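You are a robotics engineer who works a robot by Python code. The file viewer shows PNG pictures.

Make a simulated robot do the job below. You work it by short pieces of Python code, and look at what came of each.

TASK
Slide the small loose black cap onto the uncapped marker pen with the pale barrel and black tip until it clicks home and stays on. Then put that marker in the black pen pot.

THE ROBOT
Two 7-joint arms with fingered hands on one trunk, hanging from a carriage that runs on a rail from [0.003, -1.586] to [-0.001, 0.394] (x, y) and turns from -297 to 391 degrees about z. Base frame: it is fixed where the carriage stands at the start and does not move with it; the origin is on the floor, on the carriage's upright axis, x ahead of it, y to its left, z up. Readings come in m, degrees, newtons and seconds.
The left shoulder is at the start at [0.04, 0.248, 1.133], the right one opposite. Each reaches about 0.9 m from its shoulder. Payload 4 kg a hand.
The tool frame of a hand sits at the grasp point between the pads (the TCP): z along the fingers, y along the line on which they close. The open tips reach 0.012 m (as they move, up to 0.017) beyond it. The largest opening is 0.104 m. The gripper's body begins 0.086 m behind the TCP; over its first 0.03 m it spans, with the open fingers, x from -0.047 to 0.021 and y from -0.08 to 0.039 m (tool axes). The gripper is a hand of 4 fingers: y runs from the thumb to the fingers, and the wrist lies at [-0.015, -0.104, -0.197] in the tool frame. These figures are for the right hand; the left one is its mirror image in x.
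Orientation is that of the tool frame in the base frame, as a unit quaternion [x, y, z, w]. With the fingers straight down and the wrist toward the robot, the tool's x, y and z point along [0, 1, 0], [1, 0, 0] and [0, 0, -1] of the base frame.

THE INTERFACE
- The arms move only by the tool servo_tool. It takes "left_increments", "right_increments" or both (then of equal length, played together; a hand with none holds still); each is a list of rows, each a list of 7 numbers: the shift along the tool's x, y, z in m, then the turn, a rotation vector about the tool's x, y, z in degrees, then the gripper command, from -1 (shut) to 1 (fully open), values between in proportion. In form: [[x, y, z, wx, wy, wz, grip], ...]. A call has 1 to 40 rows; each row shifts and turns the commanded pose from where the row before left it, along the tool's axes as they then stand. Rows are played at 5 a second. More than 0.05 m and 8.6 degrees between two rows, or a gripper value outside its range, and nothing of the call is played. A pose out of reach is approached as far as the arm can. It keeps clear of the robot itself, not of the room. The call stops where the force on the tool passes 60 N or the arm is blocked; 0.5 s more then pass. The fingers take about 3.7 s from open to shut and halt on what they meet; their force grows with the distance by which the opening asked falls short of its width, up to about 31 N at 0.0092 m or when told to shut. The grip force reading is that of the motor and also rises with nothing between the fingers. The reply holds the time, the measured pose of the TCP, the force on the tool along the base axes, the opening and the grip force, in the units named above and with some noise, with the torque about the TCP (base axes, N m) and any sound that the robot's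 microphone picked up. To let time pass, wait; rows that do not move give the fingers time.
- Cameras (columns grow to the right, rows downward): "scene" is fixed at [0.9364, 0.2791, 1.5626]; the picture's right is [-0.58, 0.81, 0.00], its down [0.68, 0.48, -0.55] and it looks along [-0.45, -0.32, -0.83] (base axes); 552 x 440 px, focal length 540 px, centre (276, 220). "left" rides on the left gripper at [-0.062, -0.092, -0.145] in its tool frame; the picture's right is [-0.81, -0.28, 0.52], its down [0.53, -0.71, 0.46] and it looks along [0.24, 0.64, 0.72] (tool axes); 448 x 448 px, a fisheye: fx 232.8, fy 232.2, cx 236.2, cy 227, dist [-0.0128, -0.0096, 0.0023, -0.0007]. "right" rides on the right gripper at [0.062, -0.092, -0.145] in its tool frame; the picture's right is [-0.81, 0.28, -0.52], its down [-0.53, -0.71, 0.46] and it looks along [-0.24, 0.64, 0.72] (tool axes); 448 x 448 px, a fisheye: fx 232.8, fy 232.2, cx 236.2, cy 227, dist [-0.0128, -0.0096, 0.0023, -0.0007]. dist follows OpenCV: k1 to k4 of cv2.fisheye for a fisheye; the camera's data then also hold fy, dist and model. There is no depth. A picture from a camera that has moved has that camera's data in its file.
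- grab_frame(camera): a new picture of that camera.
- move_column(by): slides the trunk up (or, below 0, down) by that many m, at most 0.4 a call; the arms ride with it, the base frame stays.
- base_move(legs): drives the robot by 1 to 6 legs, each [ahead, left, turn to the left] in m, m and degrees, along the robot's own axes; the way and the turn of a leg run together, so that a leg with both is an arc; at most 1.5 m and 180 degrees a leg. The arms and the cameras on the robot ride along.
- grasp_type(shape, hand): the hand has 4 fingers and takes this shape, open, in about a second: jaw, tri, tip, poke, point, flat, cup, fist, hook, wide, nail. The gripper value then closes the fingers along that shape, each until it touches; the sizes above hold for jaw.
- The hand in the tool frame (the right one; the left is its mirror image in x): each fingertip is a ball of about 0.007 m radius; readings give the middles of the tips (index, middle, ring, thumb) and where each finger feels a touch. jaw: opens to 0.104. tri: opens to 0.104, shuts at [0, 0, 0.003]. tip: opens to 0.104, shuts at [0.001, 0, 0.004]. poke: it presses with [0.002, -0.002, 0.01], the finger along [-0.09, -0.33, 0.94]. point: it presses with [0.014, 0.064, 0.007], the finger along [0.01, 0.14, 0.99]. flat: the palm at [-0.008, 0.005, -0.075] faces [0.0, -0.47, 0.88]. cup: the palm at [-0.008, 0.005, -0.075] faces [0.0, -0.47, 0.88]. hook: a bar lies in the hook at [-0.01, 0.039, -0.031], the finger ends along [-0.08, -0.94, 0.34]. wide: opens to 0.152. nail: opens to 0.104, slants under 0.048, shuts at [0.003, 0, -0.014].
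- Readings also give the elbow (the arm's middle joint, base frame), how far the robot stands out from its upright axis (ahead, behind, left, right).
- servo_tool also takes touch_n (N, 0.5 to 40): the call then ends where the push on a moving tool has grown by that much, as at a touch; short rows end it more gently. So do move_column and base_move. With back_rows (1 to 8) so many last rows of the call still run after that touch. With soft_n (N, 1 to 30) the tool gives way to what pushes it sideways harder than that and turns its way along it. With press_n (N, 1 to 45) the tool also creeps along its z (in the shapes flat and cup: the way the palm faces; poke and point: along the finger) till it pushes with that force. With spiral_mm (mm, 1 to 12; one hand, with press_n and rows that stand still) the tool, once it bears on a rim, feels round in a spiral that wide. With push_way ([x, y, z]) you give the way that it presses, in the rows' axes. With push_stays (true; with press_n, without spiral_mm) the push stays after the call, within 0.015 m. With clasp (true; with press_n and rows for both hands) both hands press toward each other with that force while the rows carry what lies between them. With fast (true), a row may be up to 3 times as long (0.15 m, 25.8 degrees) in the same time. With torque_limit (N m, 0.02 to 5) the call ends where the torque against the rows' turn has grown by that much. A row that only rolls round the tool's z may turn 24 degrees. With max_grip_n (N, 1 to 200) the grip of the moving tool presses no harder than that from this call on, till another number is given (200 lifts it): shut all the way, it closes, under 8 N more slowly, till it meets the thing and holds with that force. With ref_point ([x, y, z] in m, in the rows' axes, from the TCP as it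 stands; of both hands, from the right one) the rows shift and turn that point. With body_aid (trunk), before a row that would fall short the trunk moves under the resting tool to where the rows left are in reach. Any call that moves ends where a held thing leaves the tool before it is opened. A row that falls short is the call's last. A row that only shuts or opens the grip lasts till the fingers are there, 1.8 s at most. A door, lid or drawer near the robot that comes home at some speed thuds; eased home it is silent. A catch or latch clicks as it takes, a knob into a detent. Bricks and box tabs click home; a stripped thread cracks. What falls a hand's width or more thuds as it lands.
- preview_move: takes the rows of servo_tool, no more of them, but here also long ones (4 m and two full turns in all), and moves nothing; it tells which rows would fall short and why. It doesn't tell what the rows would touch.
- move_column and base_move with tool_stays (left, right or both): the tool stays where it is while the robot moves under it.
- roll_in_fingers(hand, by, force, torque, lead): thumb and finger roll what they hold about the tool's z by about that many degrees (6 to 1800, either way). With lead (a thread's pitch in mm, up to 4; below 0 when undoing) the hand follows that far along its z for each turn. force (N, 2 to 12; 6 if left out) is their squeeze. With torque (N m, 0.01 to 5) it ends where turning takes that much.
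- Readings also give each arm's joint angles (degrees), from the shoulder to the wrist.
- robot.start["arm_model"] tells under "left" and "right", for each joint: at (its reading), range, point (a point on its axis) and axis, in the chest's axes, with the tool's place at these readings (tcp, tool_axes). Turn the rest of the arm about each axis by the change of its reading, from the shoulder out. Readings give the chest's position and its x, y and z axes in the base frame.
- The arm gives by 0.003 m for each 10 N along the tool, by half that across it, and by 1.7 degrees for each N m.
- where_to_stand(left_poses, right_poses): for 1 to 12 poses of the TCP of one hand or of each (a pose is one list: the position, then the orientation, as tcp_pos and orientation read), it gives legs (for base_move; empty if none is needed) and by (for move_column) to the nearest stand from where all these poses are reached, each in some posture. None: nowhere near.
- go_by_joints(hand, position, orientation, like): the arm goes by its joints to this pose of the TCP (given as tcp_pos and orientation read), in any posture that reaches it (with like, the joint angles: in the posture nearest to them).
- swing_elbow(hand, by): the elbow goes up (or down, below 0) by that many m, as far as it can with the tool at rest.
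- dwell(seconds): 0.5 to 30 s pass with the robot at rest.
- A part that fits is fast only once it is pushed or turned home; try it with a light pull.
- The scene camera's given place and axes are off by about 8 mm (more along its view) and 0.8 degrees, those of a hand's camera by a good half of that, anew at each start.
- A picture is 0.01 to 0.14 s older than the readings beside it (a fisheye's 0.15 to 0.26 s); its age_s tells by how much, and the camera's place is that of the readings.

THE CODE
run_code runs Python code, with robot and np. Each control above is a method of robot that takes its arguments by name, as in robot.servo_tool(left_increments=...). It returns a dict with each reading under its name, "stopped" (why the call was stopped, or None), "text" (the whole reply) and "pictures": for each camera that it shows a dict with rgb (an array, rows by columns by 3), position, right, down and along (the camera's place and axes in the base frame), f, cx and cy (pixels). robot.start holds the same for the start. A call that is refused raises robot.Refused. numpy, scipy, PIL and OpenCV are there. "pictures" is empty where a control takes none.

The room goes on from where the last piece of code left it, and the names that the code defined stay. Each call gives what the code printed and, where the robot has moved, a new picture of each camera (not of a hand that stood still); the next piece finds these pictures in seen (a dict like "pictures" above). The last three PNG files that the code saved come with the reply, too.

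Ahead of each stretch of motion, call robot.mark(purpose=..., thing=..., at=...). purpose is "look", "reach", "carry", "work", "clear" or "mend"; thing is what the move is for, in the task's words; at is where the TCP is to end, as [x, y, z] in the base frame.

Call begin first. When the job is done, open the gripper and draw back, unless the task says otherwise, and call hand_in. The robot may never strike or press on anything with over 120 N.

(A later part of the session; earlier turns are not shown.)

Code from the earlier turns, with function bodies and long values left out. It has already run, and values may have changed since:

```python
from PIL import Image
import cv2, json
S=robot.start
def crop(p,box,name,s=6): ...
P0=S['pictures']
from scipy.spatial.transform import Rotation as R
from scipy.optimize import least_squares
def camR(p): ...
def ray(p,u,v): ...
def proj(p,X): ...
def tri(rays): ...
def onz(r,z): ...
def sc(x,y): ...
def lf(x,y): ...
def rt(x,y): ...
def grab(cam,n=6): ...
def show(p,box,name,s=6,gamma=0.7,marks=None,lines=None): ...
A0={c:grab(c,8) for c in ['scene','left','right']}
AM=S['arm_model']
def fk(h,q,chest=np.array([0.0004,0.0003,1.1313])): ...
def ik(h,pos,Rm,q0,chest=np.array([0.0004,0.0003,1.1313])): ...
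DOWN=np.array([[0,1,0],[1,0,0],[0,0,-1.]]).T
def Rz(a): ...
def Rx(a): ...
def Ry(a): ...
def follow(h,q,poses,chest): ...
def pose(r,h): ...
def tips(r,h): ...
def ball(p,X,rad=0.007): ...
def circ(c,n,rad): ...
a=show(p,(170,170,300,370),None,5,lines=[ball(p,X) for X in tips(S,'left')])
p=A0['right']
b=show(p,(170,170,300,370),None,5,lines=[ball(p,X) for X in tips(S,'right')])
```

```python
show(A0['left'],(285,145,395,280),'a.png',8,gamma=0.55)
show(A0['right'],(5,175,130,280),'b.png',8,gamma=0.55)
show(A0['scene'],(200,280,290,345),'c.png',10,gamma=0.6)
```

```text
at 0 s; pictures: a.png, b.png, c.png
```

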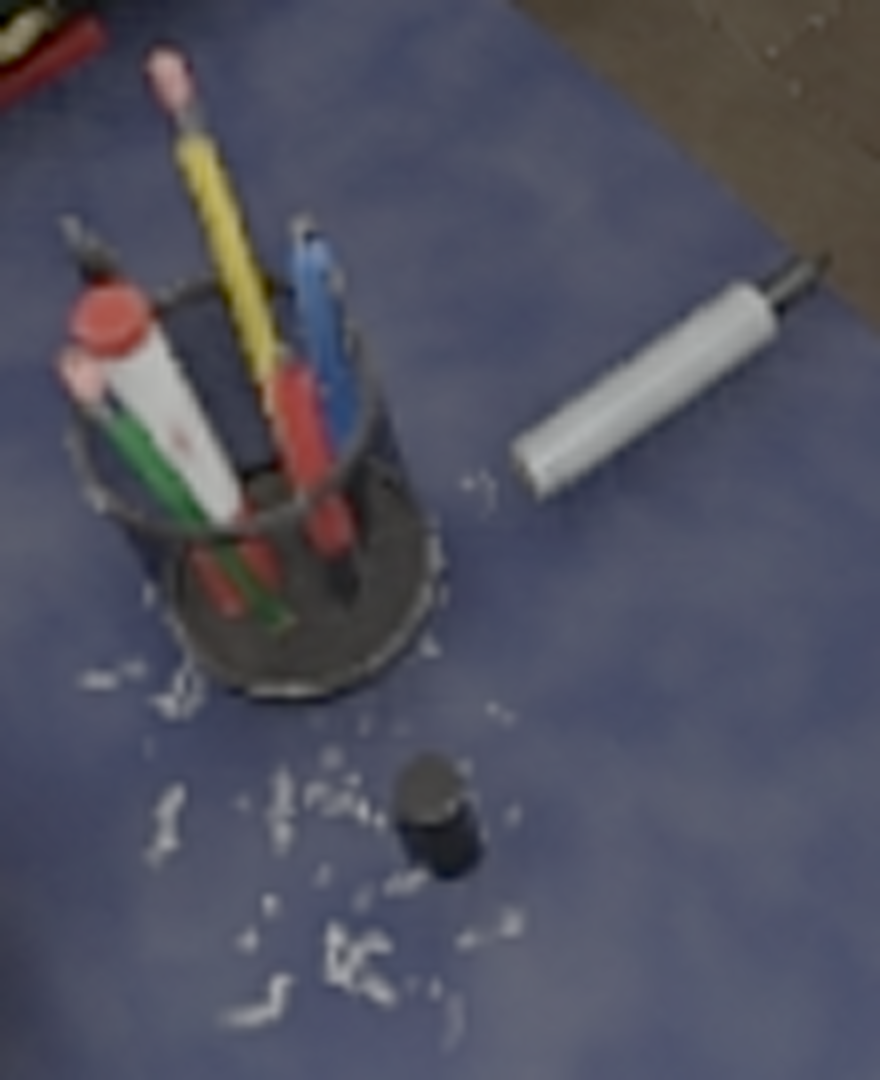

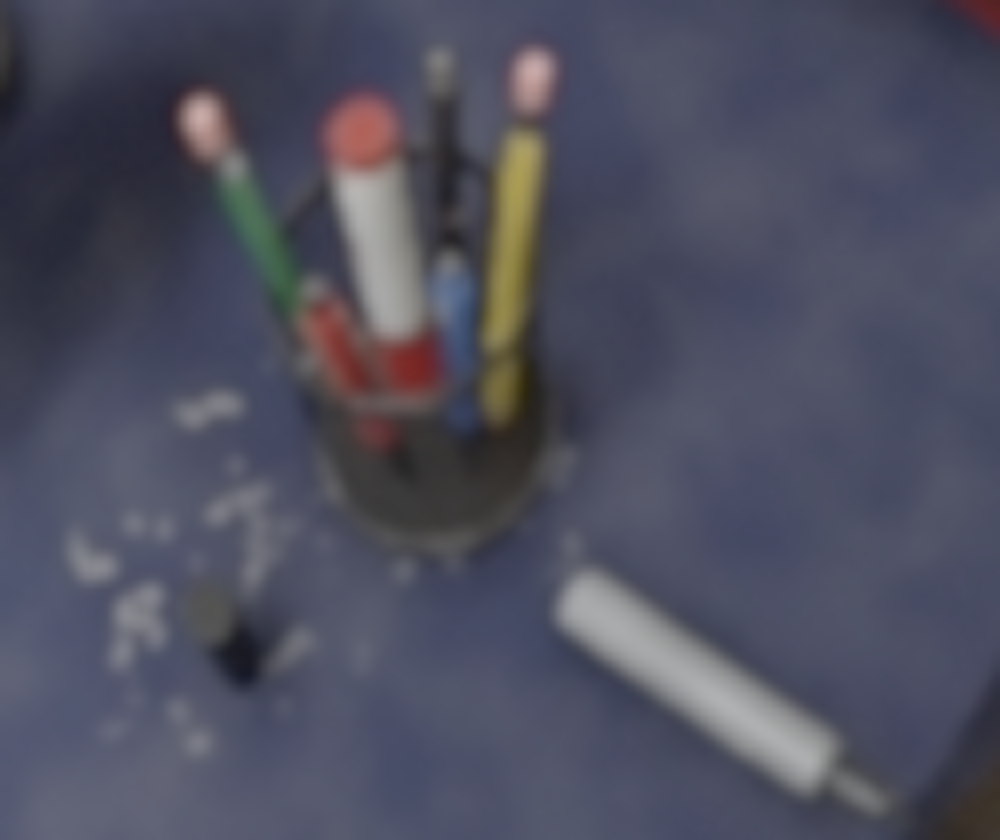

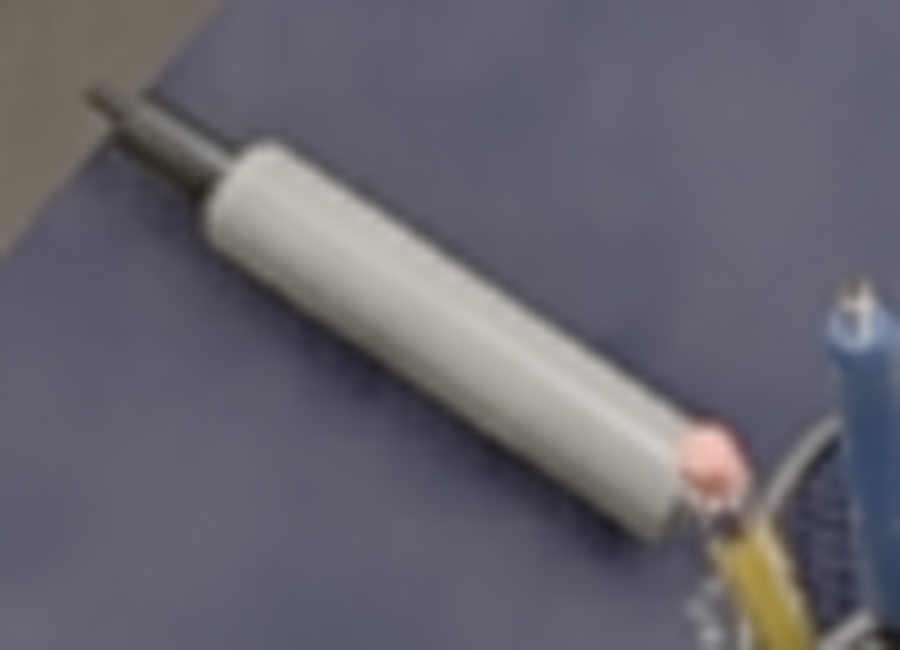

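```python
V={'s0':('scene',A0['scene']),'l0':('left',A0['left']),'r0':('right',A0['right'])}
OBS=[]
def add(view,box,s,d,sig=0.5):
    for k,(x,y) in d.items(): OBS.append((view,k,np.array([box[0]+x/s-.5,box[1]+y/s-.5]),sig))
add('s0',(255,290),10,{'captop':(865,197),'redtop':(549,502),'yellowtop':(160,354),'greentop':(829,238),'bluetop':(308,197),'redpen':(575,140),'blackpen':(395,625),'t1':(1012,797),'t2':(880,610),'t3':(1088,385)})
add('s0',(255,290),10,{'capbot':(853,312)},0.8)
add('s0',(200,280),10,{'tip':(92,95),'shoulder':(243,193),'butt':(690,492)},0.7)
add('l0',(285,145),8,{'captop':(428,788),'capbot':(452,850),'redtop':(110,313),'yellowtop':(166,62),'greentop':(74,363),'bluetop':(303,226),'redpen':(284,355),'blackpen':(70,226),'t1':(166,822),'t2':(282,812),'t3':(355,965)})
add('l0',(285,145),8,{'tip':(826,260),'shoulder':(758,306),'butt':(530,472)},0.7)
add('r0',(5,175),8,{'captop':(212,610),'capbot':(242,663),'redtop':(362,127),'yellowtop':(535,64),'greentop':(200,110),'bluetop':(453,260),'redpen':(314,288),'blackpen':(440,62),'t1':(210,408),'t2':(238,504),'t3':(142,618)})
add('r0',(5,175),8,{'tip':(905,818),'shoulder':(820,768),'butt':(575,597)},0.8)
add('s0',(0,0),2,{'tcorner':(577,409)},0.7)
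add('r0',(0,0),1,{'tcorner':(77,359)},2)
KN={}
for n,X in zip('imrt',tips(S,'right')): KN['R0'+n]=X
for n,X in zip('imrt',tips(S,'left')): KN['L0'+n]=X
add('s0',(55,0),8,{'R0i':(412,705),'R0t':(952,238)},2)
add('s0',(440,140),8,{'L0i':(183,575),'L0m':(295,640),'L0r':(420,692)},2)
CE={c:np.zeros(6) for c in ['scene','left','right']}
def corr(p,e):
    q=dict(p);M=camR(p);q['position']=np.array(p['position'])+M@e[:3]
    M=M@R.from_rotvec(e[3:]).as_matrix();q['right'],q['down'],q['along']=M.T;return q
def bundle(extra=None,verbose=True):
    global PT,ZT,VE
    names=sorted({o[1] for o in OBS if o[1] not in KN})
    X0=[]
    for n in names:
        rs=[ray(V[o[0]][1],*o[2]) for o in OBS if o[1]==n]
        X0.append(tri(rs)[0] if len(rs)>1 else onz(rs[0],0.762))
    hv=[v for v in V if V[v][0]!='scene']
    x0=np.r_[np.zeros(18),0.762,np.ravel(X0),np.zeros(6*len(hv))]
    def un(x):
        ce=dict(zip(['scene','left','right'],x[:18].reshape(3,6)))
        pt=dict(zip(names,x[19:19+3*len(names)].reshape(-1,3)));pt.update(KN)
        ve=dict(zip(hv,x[19+3*len(names):].reshape(-1,6)))
        return ce,x[18],pt,ve
    def f(x):
        ce,zt,pt,ve=un(x);r=[]
        cp={v:corr(V[v][1],ce[V[v][0]]+ve.get(v,0)) for v in V}
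        for v,n,uv,sg in OBS: r+=list((proj(cp[v],pt[n])[0]-uv)/sg)
        r+=list(ce['scene']/np.array([.005,.005,.009,.008,.008,.008]))
        for h in ['left','right']: r+=list(ce[h]/np.array([.003,.003,.004,.005,.005,.005]))
        for v in hv: r+=list(ve[v]/np.array([.0005]*3+[.001]*3))
        for n in names:
            if n[0]=='t' and n!='tip': r.append((pt[n][2]-zt)/.001)
        r+=list((pt['captop']-pt['capbot'])[:2]/.0003);r.append((pt['capbot'][2]-zt)/.0005)
        for n in ['tip','shoulder','butt']: r.append((pt[n][2]-zt-.009)/.0007)
        if extra: r+=list(extra(ce,zt,pt))
        return np.array(r)
    s=least_squares(f,x0,loss='soft_l1',f_scale=2,x_scale=0.01)
    ce,ZT,PT,VE=un(s.x);CE.update(ce)
    sd=np.sqrt(np.diag(np.linalg.inv(s.jac.T@s.jac)))
    if verbose:
        print('cost',s.cost,'ZT',ZT,sd[18]);print(CE)
        for i,n in enumerate(names): print(n,PT[n],sd[19+3*i:22+3*i])
        for i,o in enumerate(OBS):
            if np.abs(s.fun[2*i:2*i+2]).max()>2: print('res',o[0],o[1],s.fun[2*i:2*i+2]*o[3])
bundle()
def CV(v): return corr(V[v][1],CE[V[v][0]]+VE.get(v,0))
def px(box,s,x,y): return box[0]+x/s-.5,box[1]+y/s-.5
rim=[('s0',px((255,290),10,*q)) for q in [(450,255),(650,318),(765,520),(690,715),(500,803),(300,738),(198,560),(250,355)]]+[('l0',px((285,145),8,*q)) for q in [(200,292),(78,440),(98,497),(200,535),(300,505),(370,410)]]
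def fitc(obs,z=None):
    def f(x): return [np.linalg.norm(onz(ray(CV(v),*uv),x[2] if z is None else z)[:2]-x[:2])-x[3] for v,uv in obs]
    s=least_squares(f,[0.69,0.14,0.86,0.04]);return s.x,s.fun
print(fitc(rim))
print(fitc([('s0',px((255,290),10,*q)) for q in [(440,485),(700,630),(728,760),(600,960),(450,995),(270,910),(285,545)]],ZT+.004))
print(fitc([('s0',px((255,290),10,*q)) for q in [(810,195),(865,145),(922,200),(880,249)]],PT['captop'][2]))
```

```text
cost 15.824308668865509 ZT 0.7548518897689862 0.0047984080839261496
{'scene': array([ 0.0044,  0.0015, -0.    ,  0.0021, -0.0086,  0.002 ]), 'left': array([-0.0033,  0.0015,  0.0052, -0.0033, -0.0021,  0.0029]), 'right': array([ 0.0028,  0.0008,  0.0037, -0.0017,  0.0031,  0.0029])}
blackpen [0.7284 0.1566 0.8982] [0.0017 0.0014 0.0036]
bluetop [0.6873 0.1135 0.8989] [0.0017 0.0014 0.0035]
butt [0.679  0.0766 0.7639] [0.0021 0.0019 0.0048]
capbot [0.5995 0.1568 0.7548] [0.0021 0.0015 0.0048]
captop [0.5995 0.1567 0.7963] [0.0021 0.0015 0.0045]
greentop [0.6645 0.1783 0.9289] [0.0017 0.0013 0.0032]
redpen [0.6595 0.1376 0.8985] [0.0017 0.0014 0.0035]
redtop [0.702  0.1624 0.8938] [0.0017 0.0014 0.0035]
shoulder [ 0.6797 -0.013   0.7639] [0.0022 0.0023 0.0048]
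t1 [0.6527 0.2202 0.7555] [0.0021 0.0016 0.0048]
t2 [0.6376 0.1893 0.7546] [0.0021 0.0016 0.0048]
t3 [0.5876 0.1952 0.7543] [0.0022 0.0016 0.0049]
tcorner [ 0.4601 -0.0398  0.7548] [0.0032 0.0027 0.0049]
tip [ 0.6804 -0.043   0.7639] [0.0022 0.0024 0.0048]
yellowtop [0.7264 0.1183 0.9289] [0.0016 0.0014 0.0033]
(array([0.6947, 0.1483, 0.85  , 0.0392]), array([ 0.0006, -0.0004, -0.    , -0.0005,  0.0001,  0.0002,  0.0001,
        0.0009, -0.0014,  0.0005,  0.0012, -0.0006, -0.0006, -0.0001]))
(array([ 0.693 ,  0.1477, -0.2522,  0.0399]), array([-0.0004,  0.0001,  0.0003, -0.0003, -0.0001,  0.0002,  0.0002]))
(array([0.5992, 0.1569, 0.86  , 0.0086]), array([-0.0001,  0.0001, -0.0001,  0.0001]))
at 0 s; pictures: none, as the robot has not moved
```

```python
def Q(M): return [float(v) for v in R.from_matrix(M).as_quat()]
for cy in [0.04,0.06,0.08]:
    ch=np.array([0,cy,1.133]);print(cy)
    follow('left',S['left_joint angles'],[('marker',[0.679,0.02,0.768],DOWN),('asm',[0.58,0.03,0.92],Rx(-35)@DOWN),('away',[0.50,0.28,1.05],Rx(-35)@DOWN)],ch)
    follow('right',S['right_joint angles'],[('precap',[0.565,0.14,0.88],Rz(-45)@DOWN),('cap',[0.5995,0.157,0.786],Rz(-45)@DOWN),('asm',[0.58,-0.06,0.98],Rx(55)@DOWN),('pot high',[0.69,0.14,1.07],Rz(20)@DOWN),('pot',[0.69,0.14,0.9],Rz(20)@DOWN)],ch)
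r=robot.where_to_stand(left_poses=[[0.679,0.02,0.768]+Q(DOWN),[0.58,0.03,0.92]+Q(Rx(-35)@DOWN)],right_poses=[[0.5995,0.157,0.786]+Q(Rz(-45)@DOWN),[0.69,0.14,1.07]+Q(Rz(20)@DOWN)])
print(r['text'])
print(onz(ray(P0['scene'],551,150),0.82),onz(ray(P0['left'],150,445),0.82))
```

```text
0.04
left marker [ 58.   4. -65.  61.  23. -68.  54.] 0.0 elbow [0.3241 0.2835 0.9734]
left asm [ 45.  25. -46. 105.  39. -69.  66.] 0.0 elbow [0.2701 0.4071 0.9352]
left away [ 32.  62.  -9. 122.  79. -74.  52.] 0.0 elbow [0.1478 0.5724 1.0153]
right precap [  78.  -10.  -83.   64. -139.  108.  -69.] 0.0 elbow [ 0.3485 -0.1238  1.0702]
right cap [  72.  -20.  -88.   39. -142.   93.  -73.] 0.0 elbow [ 0.3195 -0.0675  1.042 ]
right asm [  63.   58.  -66.  110. -104.   32. -112.] 0.0 elbow [ 0.2181 -0.4702  1.0561]
right pot high [  99.   -4.  -80.   46. -109.   71. -148.] 0.0 elbow [ 0.357  -0.1561  1.188 ]
right pot [  85.   -1.  -88.   53. -118.   59. -140.] 0.0 elbow [ 0.363  -0.1738  1.1067]
0.06
left marker [ 59.   1. -66.  57.  22. -68.  55.] 0.0 elbow [0.3259 0.2851 0.9784]
left asm [ 46.  23. -47. 104.  37. -69.  68.] 0.0 elbow [0.2768 0.4122 0.9347]
left away [ 34.  59. -12. 123.  76. -76.  54.] 0.0 elbow [0.1618 0.5832 1.0074]
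right precap [  77.   -6.  -83.   69. -139.  109.  -68.] 0.0 elbow [ 0.3529 -0.1255  1.0668]
right cap [  72.  -15.  -88.   47. -143.   95.  -71.] 0.0 elbow [ 0.3304 -0.0755  1.0372]
right asm [  62.   61.  -64.  110.  -99.   32. -117.] 0.0 elbow [ 0.207  -0.458   1.0581]
right pot high [  98.    0.  -79.   51. -110.   72. -148.] 0.0 elbow [ 0.3603 -0.1584  1.1854]
right pot [  85.    3.  -87.   57. -119.   59. -140.] 0.0 elbow [ 0.3644 -0.1751  1.1047]
0.08
left marker [ 60.  -3. -66.  53.  22. -67.  55.] 0.0 elbow [0.3268 0.2856 0.9843]
left asm [ 47.  20. -48. 102.  35. -70.  69.] 0.0 elbow [0.2831 0.417  0.935 ]
left away [ 37.  56. -15. 124.  73. -77.  57.] 0.0 elbow [0.1761 0.5929 1.    ]
right precap [  77.   -2.  -83.   73. -139.  110.  -68.] 0.0 elbow [ 0.3558 -0.1265  1.0638]
right cap [  71.  -10.  -88.   53. -143.   96.  -71.] 0.0 elbow [ 0.3377 -0.0806  1.0333]
right asm [  60.   63.  -63.  109.  -94.   32. -122.] 0.0 elbow [ 0.1962 -0.4449  1.0599]
right pot high [  98.    4.  -79.   55. -110.   72. -148.] 0.0 elbow [ 0.362  -0.1591  1.1824]
right pot [  84.    7.  -86.   61. -119.   60. -140.] 0.0 elbow [ 0.3644 -0.1752  1.1021]
legs: [[-0.0001, 0.0768, 0.0]]
by: 0.0
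[0.1224 0.3076 0.82  ] [0.292  0.7658 0.82  ]
at 0 s; pictures: scene
```

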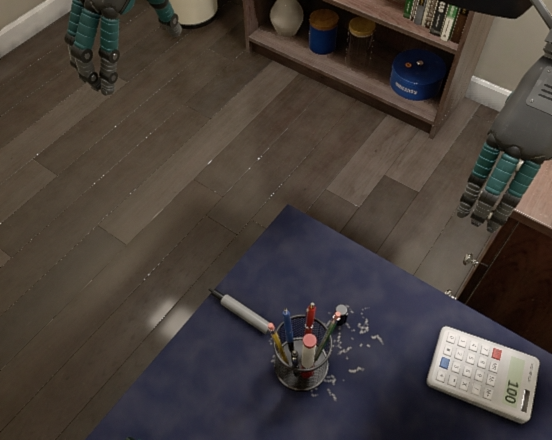

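```python
print(onz(ray(CV('l0'),172,388),ZT))
robot.mark(purpose="reach",thing="small loose black cap",at=[0.5995,0.157,0.786])
r=robot.base_move(legs=[[0,0.06,0]]);print(r['text'])
r=robot.grasp_type(shape='tri',hand='right');print(r['text'])
LAST=r
```

```text
[0.4615 0.6941 0.7549]
clock: 1.3
left_tcp_pos: [0.4922, 0.3138, 1.0832]
left_orientation: [0.707, 0.707, -0.001, 0.0]
left_wrist_force: [0.4, 0.1, 0.7]
left_torque: [-0.02, -0.01, 0.01]
left_width: 0.1038
left_grip_force: 0.0
left_shape: jaw
left_fingertips: [[-0.006, 0.0584, 0.0037], [0.0107, 0.0591, 0.0033], [0.0274, 0.0606, 0.0001], [-0.0001, -0.0588, 0.0023]]
left_joint angles: [62.5, 53.7, -31.9, 122.8, 61.5, -105.9, 46.6]
left_elbow: [0.2328, 0.5594, 1.0629]
right_tcp_pos: [0.6199, -0.0833, 1.1496]
right_orientation: [0.707, 0.707, 0.0, 0.0]
right_wrist_force: [-0.3, 0.8, 0.4]
right_torque: [0.0, -0.01, -0.01]
right_width: 0.1037
right_grip_force: 0.2
right_shape: jaw
right_fingertips: [[0.0062, 0.0577, 0.0023], [-0.0114, 0.0585, 0.0034], [-0.0273, 0.0582, 0.0004], [-0.0003, -0.0592, 0.0021]]
right_joint angles: [95.7, 32.7, -64.2, 88.0, -116.3, 96.0, -132.0]
right_elbow: [0.3257, -0.3425, 1.176]
trunk travel left (down, up): [-0.415, 0.348]
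robot x, y, heading: [-0.003, 0.0602, 0.1]
stands out: [0.696, 0.094, 0.583, 0.481]
chest position: [-0.0001, 0.0596, 1.1331]
chest axes: [[1.0, 0.0001, 0.0], [-0.0001, 1.0, 0.0004], [0.0, -0.0004, 1.0]]
clock: 2.2
left_tcp_pos: [0.4922, 0.3137, 1.0832]
left_orientation: [0.707, 0.707, -0.001, 0.0]
left_wrist_force: [0.1, 0.7, -1.4]
left_torque: [0.03, 0.01, -0.02]
left_width: 0.1038
left_grip_force: 0.0
left_shape: jaw
left_fingertips: [[-0.006, 0.0584, 0.0037], [0.0107, 0.0591, 0.0033], [0.0274, 0.0606, 0.0001], [-0.0001, -0.0588, 0.0023]]
left_joint angles: [62.5, 53.8, -31.9, 122.8, 61.5, -105.9, 46.6]
left_elbow: [0.2328, 0.5594, 1.0629]
right_tcp_pos: [0.6199, -0.0834, 1.1496]
right_orientation: [0.707, 0.707, 0.0, 0.0]
right_wrist_force: [-0.6, 0.5, -0.1]
right_torque: [0.01, -0.01, 0.02]
right_width: 0.1024
right_grip_force: 0.1
right_shape: tri
right_fingertips: [[0.0077, 0.0581, 0.0021], [-0.0084, 0.059, 0.0044], [-0.0253, -0.0071, -0.0505], [-0.0003, -0.0592, 0.0021]]
right_joint angles: [95.7, 32.7, -64.2, 88.0, -116.3, 96.0, -132.0]
right_elbow: [0.3257, -0.3425, 1.176]
trunk travel left (down, up): [-0.415, 0.348]
robot x, y, heading: [-0.003, 0.0606, 0.1]
stands out: [0.696, 0.094, 0.583, 0.481]
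chest position: [-0.0001, 0.0595, 1.1331]
chest axes: [[1.0, 0.0001, 0.0], [-0.0001, 1.0, 0.0], [0.0, 0.0, 1.0]]
at 2 s; pictures: scene, right, left
```

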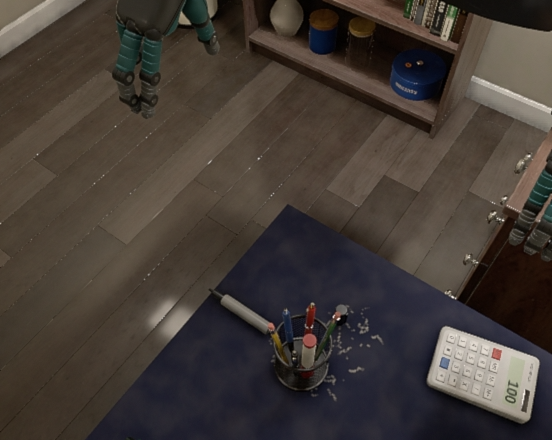

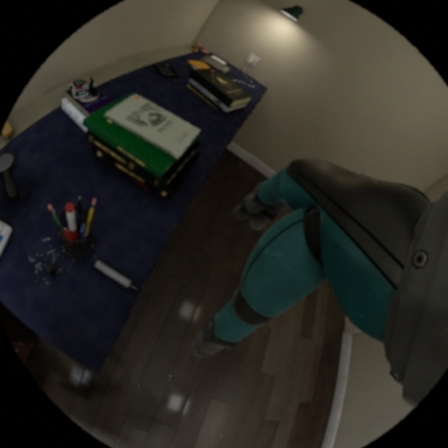

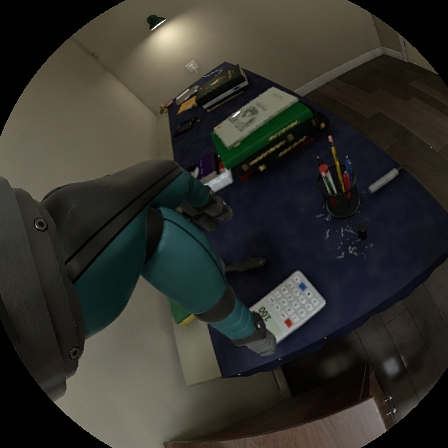

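```python
A1={c:grab(c,6) for c in ['scene','left','right']}; R1=LAST
from scipy.spatial.transform import Slerp
from math import comb
def G(w): return float(np.clip(-1+2*w/0.104,-1,1))
def path(p0,M0,ctrl,M1,g0,g1,n,rot=(0,1),gr=(0,1),span=(0,1)):
    C=[np.array(p0,float)]+[np.array(c,float) for c in ctrl];k=len(C)-1
    rv=R.from_matrix(M0.T@M1).as_rotvec();out=[]
    for i in range(1,n+1):
        u=np.clip((i/n-span[0])/(span[1]-span[0]),0,1); t=0.35*u+0.65*(3*u*u-2*u**3)
        p=sum(comb(k,j)*t**j*(1-t)**(k-j)*C[j] for j in range(k+1))
        a=np.clip((t-rot[0])/(rot[1]-rot[0]),0,1);b=np.clip((u-gr[0])/(gr[1]-gr[0]),0,1)
        out.append((p,M0@R.from_rotvec(rv*a).as_matrix(),g0+(g1-g0)*b))
    return out
def rows(p0,M0,P):
    o=[]
    for p,M,g in P:
        o.append([float(v) for v in np.r_[M0.T@(p-p0),np.degrees(R.from_matrix(M0.T@M).as_rotvec()),g]]);p0,M0=p,M
    return o
def plan(h,ctrl,M1,g0,g1,n,**k):
    p0,M0=pose(LAST,h); 
    return rows(p0,M0,path(p0,M0,ctrl,M0 if M1 is None else M1,g0,g1,n,**k))
def go(**k):
    global LAST
    LAST=robot.servo_tool(**k);print(LAST['text']);return LAST
MC=Rz(-45)@DOWN
rr=plan('right',[[0.565,0.12,1.0],[0.586,0.154,0.84]],MC,1,G(0.042),16,rot=(0,0.9),gr=(0,0.8))
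pv=robot.preview_move(right_increments=rr);print(pv['text'])
```

```text
every row is in reach
right fingertips at the last pose, as now bent (base frame): [[0.632, 0.118, 0.837], [0.621, 0.105, 0.837], [0.563, 0.141, 0.891], [0.544, 0.195, 0.839]]
at 2 s; pictures: scene
```

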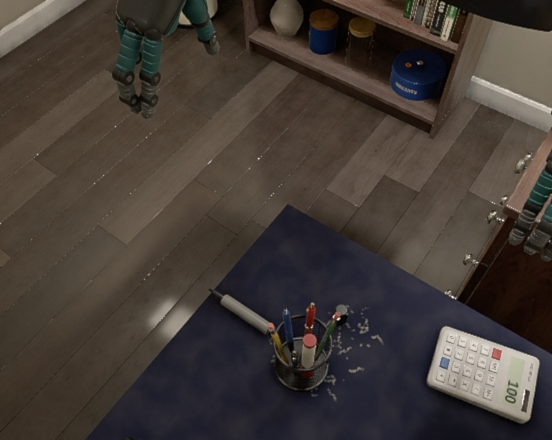

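```python
go(right_increments=rr)
A2={c:grab(c,6) for c in ['scene','left','right']}; R2=LAST
V['r2']=('right',A2['right'])
p=corr(A2['right'],CE['right'])
show(p,(0,0,448,448),'a.png',2,gamma=0.55,marks=proj(p,np.array([PT[k] for k in PT if k not in KN])))
p=corr(A2['scene'],CE['scene'])
show(p,(260,200,420,360),'b.png',6,gamma=0.55,lines=[ball(p,X) for X in tips(LAST,'right')])
```

```text
clock: 5.9
left_tcp_pos: [0.4922, 0.3137, 1.0832]
left_orientation: [0.707, 0.707, -0.001, 0.0]
left_wrist_force: [0.3, -0.1, 0.4]
left_torque: [-0.03, 0.02, 0.0]
left_width: 0.1038
left_grip_force: 0.0
left_shape: jaw
left_fingertips: [[-0.006, 0.0584, 0.0037], [0.0107, 0.0591, 0.0033], [0.0274, 0.0606, 0.0001], [-0.0001, -0.0588, 0.0023]]
left_joint angles: [62.3, 53.8, -31.9, 122.9, 61.4, -105.7, 46.7]
left_elbow: [0.233, 0.5581, 1.0611]
right_tcp_pos: [0.5845, 0.1539, 0.8405]
right_orientation: [0.924, 0.383, -0.002, -0.001]
right_wrist_force: [-0.7, -0.1, 0.6]
right_torque: [0.0, -0.04, -0.05]
right_width: 0.0412
right_grip_force: 0.0
right_shape: tri
right_fingertips: [[0.0078, 0.028, 0.0038], [-0.008, 0.0271, 0.0048], [-0.0252, -0.0067, -0.0561], [0.0002, -0.0286, 0.003]]
right_joint angles: [81.8, -10.8, -95.4, 57.8, -128.3, 98.1, -66.0]
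right_elbow: [0.3493, -0.1002, 1.0847]
right joints allow a turn about the tool's z of: [20.0, -100.0]
trunk travel left (down, up): [-0.415, 0.348]
robot x, y, heading: [-0.003, 0.0605, 0.1]
stands out: [0.636, 0.094, 0.583, 0.314]
chest position: [-0.0009, 0.0589, 1.1345]
chest axes: [[1.0, 0.0001, 0.0], [-0.0001, 1.0, 0.0], [0.0, 0.0, 1.0]]
at 6 s; pictures: scene, right, a.png, b.png
```

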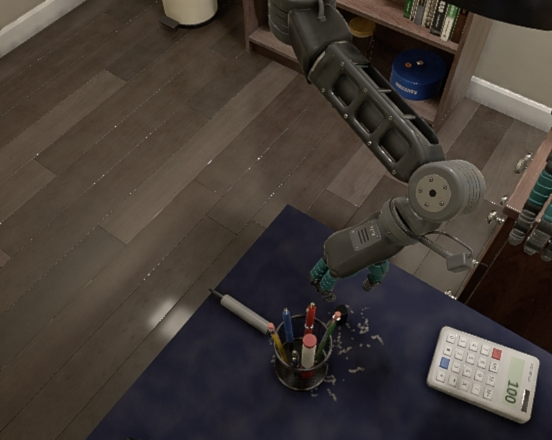

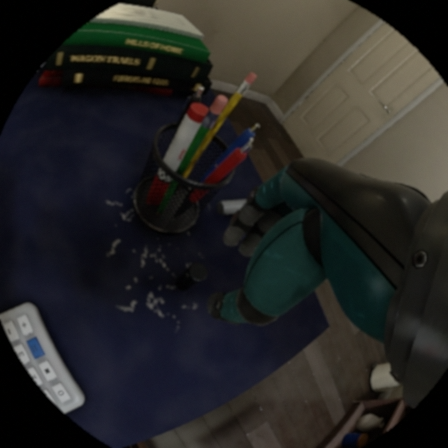

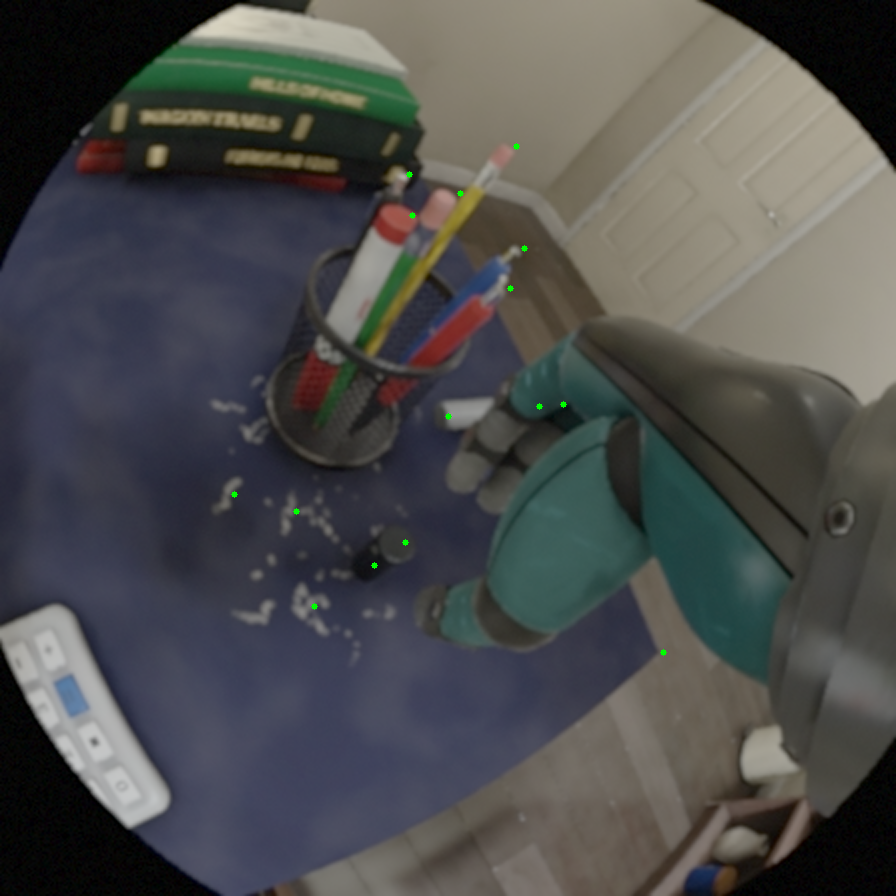

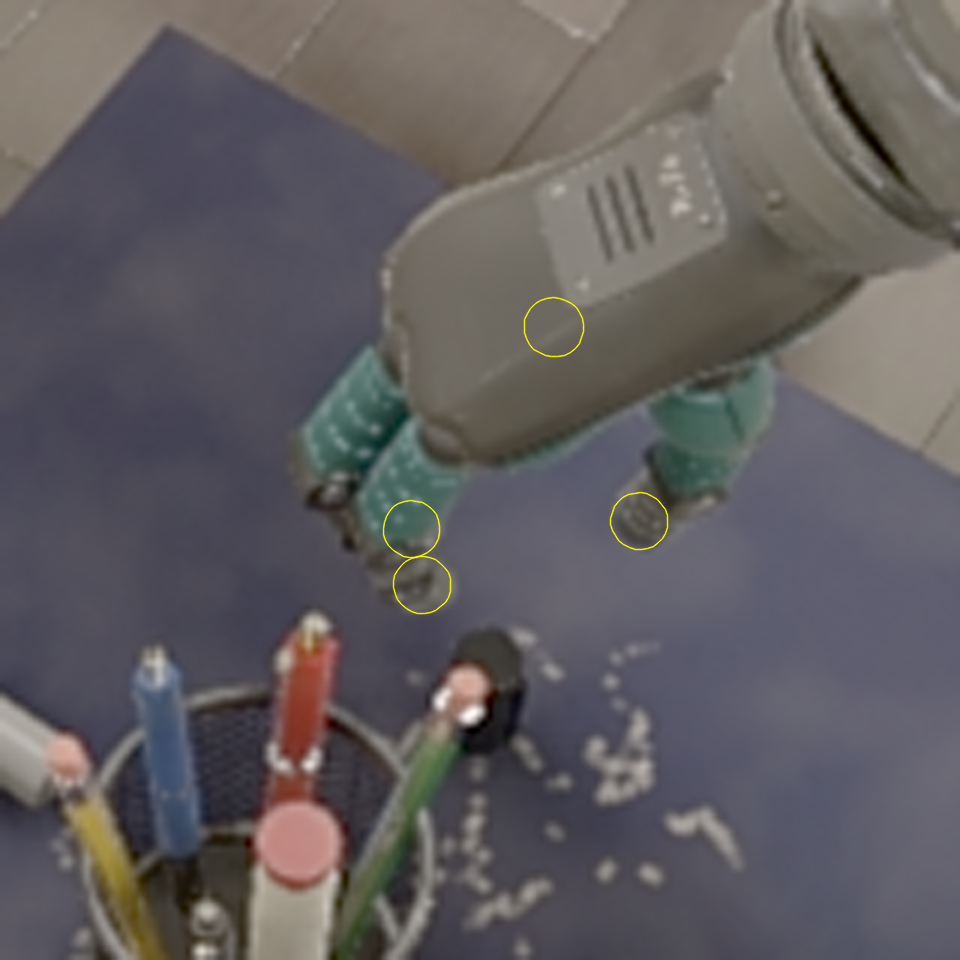

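```python
show(A2['right'],(95,185,275,345),'a.png',6,gamma=0.5)
show(A2['right'],(120,60,280,240),'b.png',6,gamma=0.55)
show(A2['left'],(0,0,448,448),'c.png',2,gamma=0.55)
```

```text
at 6 s; pictures: a.png, b.png, c.png
```

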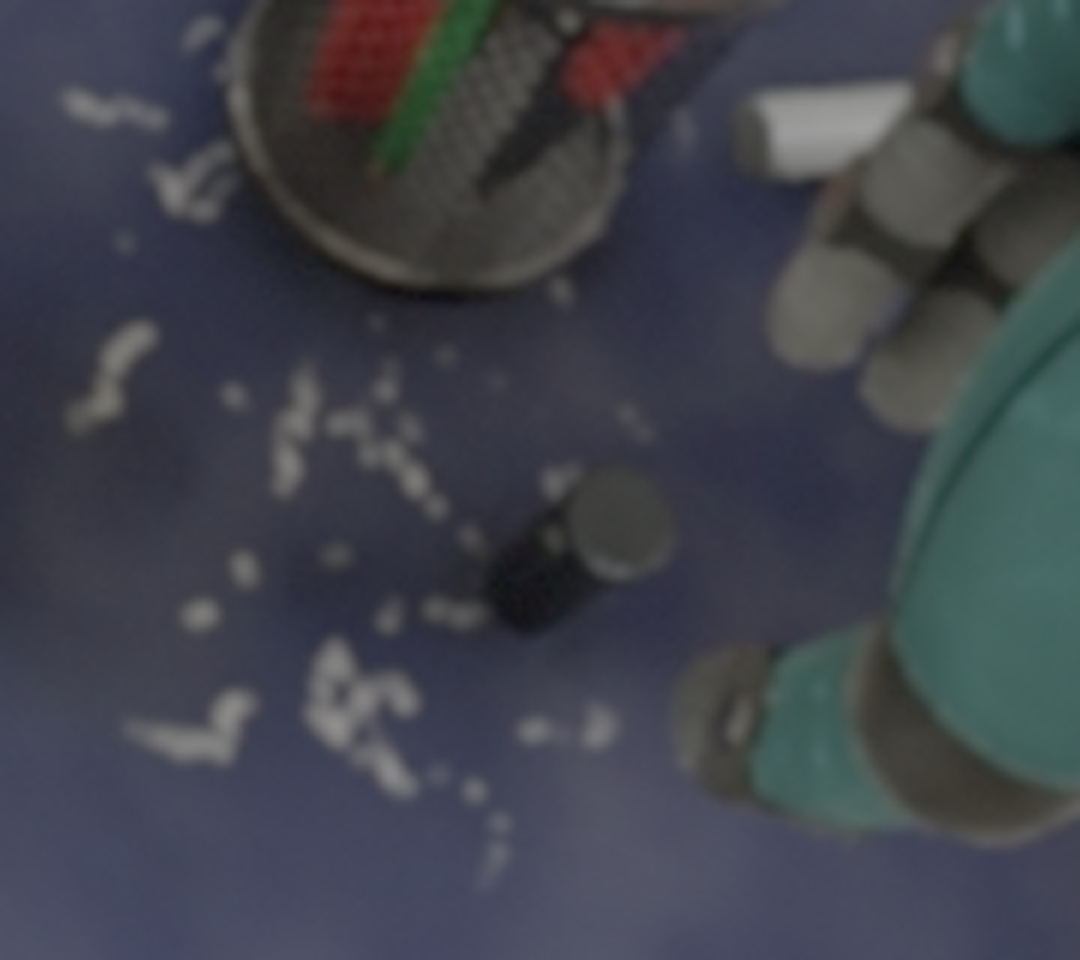

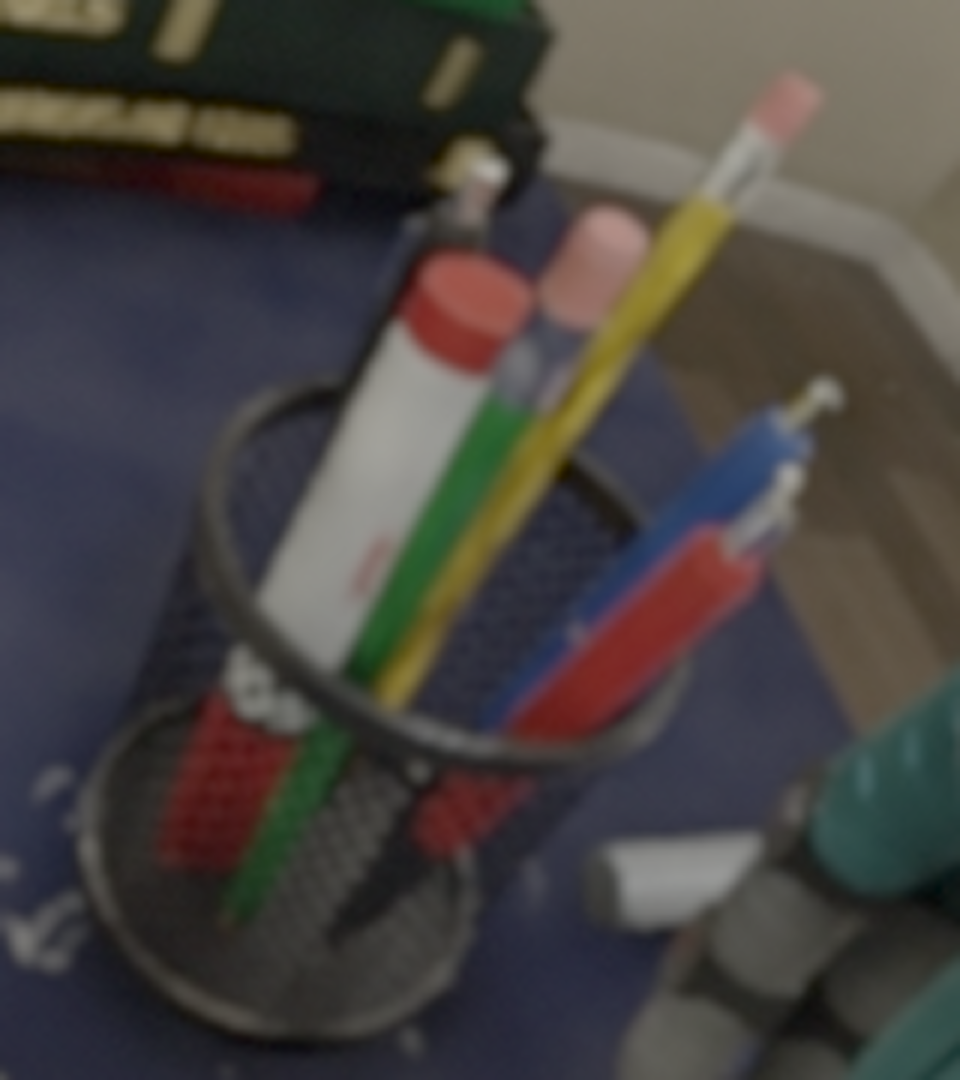

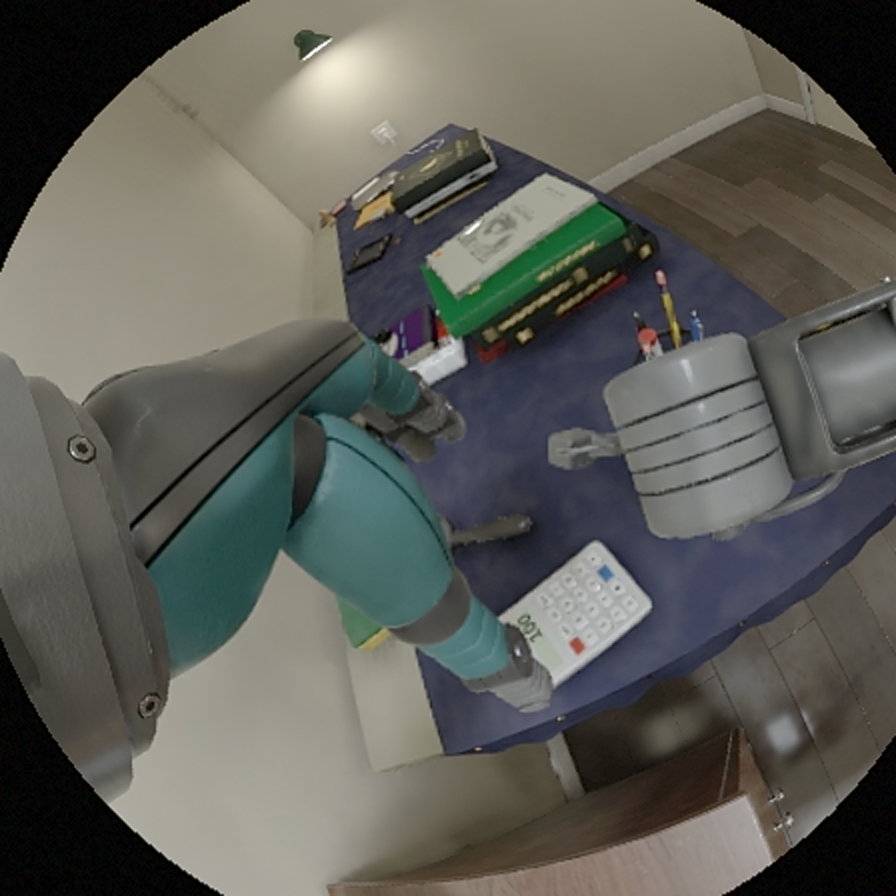

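```python
for RR,A in [(S,A0),(R1,A1),(R2,A2)]:
  for h in ['left','right']:
    t,M=pose(RR,h);print(h,(A[h]['position']-t)@M, np.degrees(R.from_matrix(M.T@camR(A[h])).as_rotvec()), fk(h,RR[h+'_joint angles'],np.array(RR['chest position']))[0]-t)
add('r2',(95,185),6,{'captop':(620,521),'capbot':(531,589),'butt':(753,137)},0.6)
add('r2',(95,185),6,{'t1':(112,378),'t2':(295,432),'t3':(352,702)},1.2)
add('r2',(120,60),6,{'redtop':(474,292),'yellowtop':(800,88),'greentop':(612,234),'bluetop':(826,392),'redpen':(790,475),'blackpen':(488,170)},0.8)
add('r2',(0,0),2,{'tcorner':(659,652)},1)
for n,X in zip('imrt',tips(R2,'right')): KN['R2'+n]=X
add('r2',(95,185),6,{'R2i':(822,315),'R2m':(915,378)},1.2)
V['s2']=('scene',A2['scene'])
add('s2',(260,200),6,{'R2i':(420,582),'R2t':(643,520)},1)
bundle()
print(fitc(rim))
p=CV('r2')
show(p,(95,185,275,345),'a.png',6,gamma=0.5,lines=[ball(p,X) for X in tips(LAST,'right')]+[proj(p,circ(PT[k],[0,0,1],0.0087)) for k in ['captop','capbot']])
```

```text
left [-0.0647 -0.0926 -0.1437] [ -33.4516  -48.2867 -142.3969] [-0.0002 -0.001  -0.0028]
right [ 0.0628 -0.0909 -0.1435] [-33.3668  48.1845 142.4055] [ 0.0002 -0.0002 -0.0029]
left [-0.0621 -0.0913 -0.144 ] [ -33.4028  -48.2569 -142.4916] [-0.      0.0015 -0.0004]
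right [ 0.0619 -0.091  -0.1452] [-33.3188  48.1963 142.4723] [-0.0001 -0.0002  0.0004]
left [-0.0621 -0.0913 -0.144 ] [ -33.4052  -48.2604 -142.4876] [-0.0007  0.0001 -0.0001]
right [ 0.0633 -0.0909 -0.143 ] [-33.3011  48.2018 142.4263] [-0.0005 -0.0007  0.0004]
cost 31.194858816527645 ZT 0.749506242530997 0.0015934198458781783
{'scene': array([ 0.0035,  0.0014, -0.0022,  0.001 , -0.0079,  0.0011]), 'left': array([-0.0024,  0.0028,  0.0042, -0.006 , -0.0017,  0.0039]), 'right': array([ 0.0054,  0.0031,  0.0043, -0.0022,  0.0005,  0.003 ])}
blackpen [0.7282 0.1562 0.8946] [0.0008 0.0009 0.0014]
bluetop [0.6868 0.1129 0.8948] [0.0007 0.0009 0.0014]
butt [0.6789 0.0761 0.7586] [0.0009 0.0012 0.0017]
capbot [0.5981 0.1568 0.7495] [0.0007 0.0009 0.0016]
captop [0.5981 0.1567 0.7915] [0.0007 0.0009 0.0016]
greentop [0.664  0.1784 0.9247] [0.0008 0.0008 0.0012]
redpen [0.6596 0.1373 0.8971] [0.0008 0.0009 0.0015]
redtop [0.7021 0.1627 0.8894] [0.0008 0.0009 0.0014]
shoulder [ 0.6793 -0.0145  0.7586] [0.0012 0.0014 0.0017]
t1 [0.6518 0.2209 0.7501] [0.0009 0.001  0.0018]
t2 [0.6365 0.1899 0.7491] [0.0009 0.001  0.0018]
t3 [0.5865 0.1956 0.7491] [0.0009 0.001  0.0018]
tcorner [ 0.458  -0.0417  0.7496] [0.0017 0.0019 0.0018]
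tip [ 0.68   -0.0448  0.7586] [0.0013 0.0015 0.0017]
yellowtop [0.7264 0.1177 0.9247] [0.0008 0.0009 0.0014]
res r2 redpen [-0.423  2.836]
(array([0.6944, 0.1482, 0.8457, 0.0395]), array([ 0.0006, -0.0003, -0.    , -0.0005,  0.0001,  0.0002,  0.0001,
        0.001 , -0.0015,  0.0005,  0.0012, -0.0006, -0.0006, -0.0001]))
at 6 s; pictures: a.png
```

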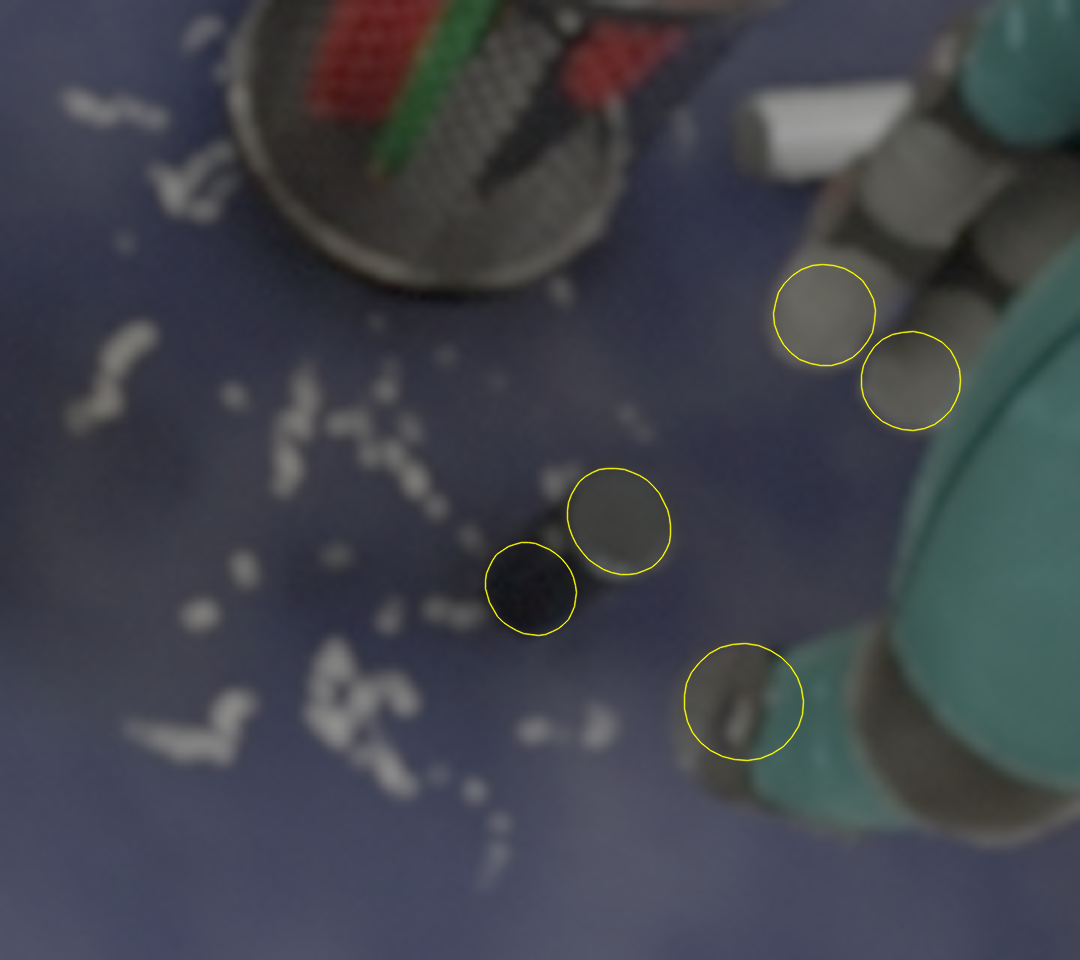

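```python
tg=np.array([0.5981,0.1567,0.782])-0.001*MC[:,1]
robot.mark(purpose="reach",thing="small loose black cap",at=list(map(float,tg)))
rr=plan('right',[tg+[0,0,0.035],tg+[0,0,0.02],tg],MC,G(0.042),G(0.034),8)
go(right_increments=rr,touch_n=5)
A3={c:grab(c,6) for c in ['scene','right']}; R3=LAST
def C(A,c): return corr(A[c],CE[c])
p=C(A3,'right')
show(p,(150,190,310,350),'a.png',6,gamma=0.5,lines=[ball(p,X) for X in tips(LAST,'right')]+[proj(p,circ(PT[k],[0,0,1],0.0087)) for k in ['captop','capbot']])
p=C(A3,'scene')
show(p,(290,260,390,360),'b.png',9,gamma=0.5,lines=[ball(p,X) for X in tips(LAST,'right')]+[proj(p,circ(PT[k],[0,0,1],0.0087)) for k in ['captop','capbot']])
```

```text
clock: 8.8
left_tcp_pos: [0.4922, 0.3137, 1.0832]
left_orientation: [0.707, 0.707, -0.001, 0.0]
left_wrist_force: [-0.1, 1.1, -0.7]
left_torque: [-0.01, 0.05, -0.01]
left_width: 0.1038
left_grip_force: 0.0
left_shape: jaw
left_fingertips: [[-0.006, 0.0584, 0.0037], [0.0107, 0.0591, 0.0033], [0.0274, 0.0606, 0.0001], [-0.0001, -0.0588, 0.0023]]
left_joint angles: [62.5, 53.8, -31.9, 122.8, 61.5, -105.8, 46.6]
left_elbow: [0.2359, 0.562, 1.062]
right_tcp_pos: [0.5985, 0.1585, 0.7829]
right_orientation: [0.923, 0.384, 0.003, 0.003]
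right_wrist_force: [1.1, -0.2, 0.6]
right_torque: [0.02, -0.03, 0.02]
right_width: 0.0345
right_grip_force: 0.0
right_shape: tri
right_fingertips: [[0.0079, 0.0242, 0.0045], [-0.0093, 0.0246, 0.0032], [-0.0252, -0.0067, -0.0561], [-0.0001, -0.0243, 0.0029]]
right_joint angles: [75.8, -15.4, -97.4, 47.0, -132.9, 91.5, -67.8]
right_elbow: [0.3343, -0.0736, 1.055]
right joints allow a turn about the tool's z of: [10.0, -100.0]
trunk travel left (down, up): [-0.415, 0.348]
robot x, y, heading: [-0.003, 0.0605, 0.1]
stands out: [0.647, 0.094, 0.583, 0.318]
chest position: [-0.0005, 0.0593, 1.1333]
chest axes: [[1.0, 0.0001, 0.0], [-0.0001, 1.0, 0.0001], [0.0, -0.0001, 1.0]]
at 9 s; pictures: scene, right, a.png, b.png
```

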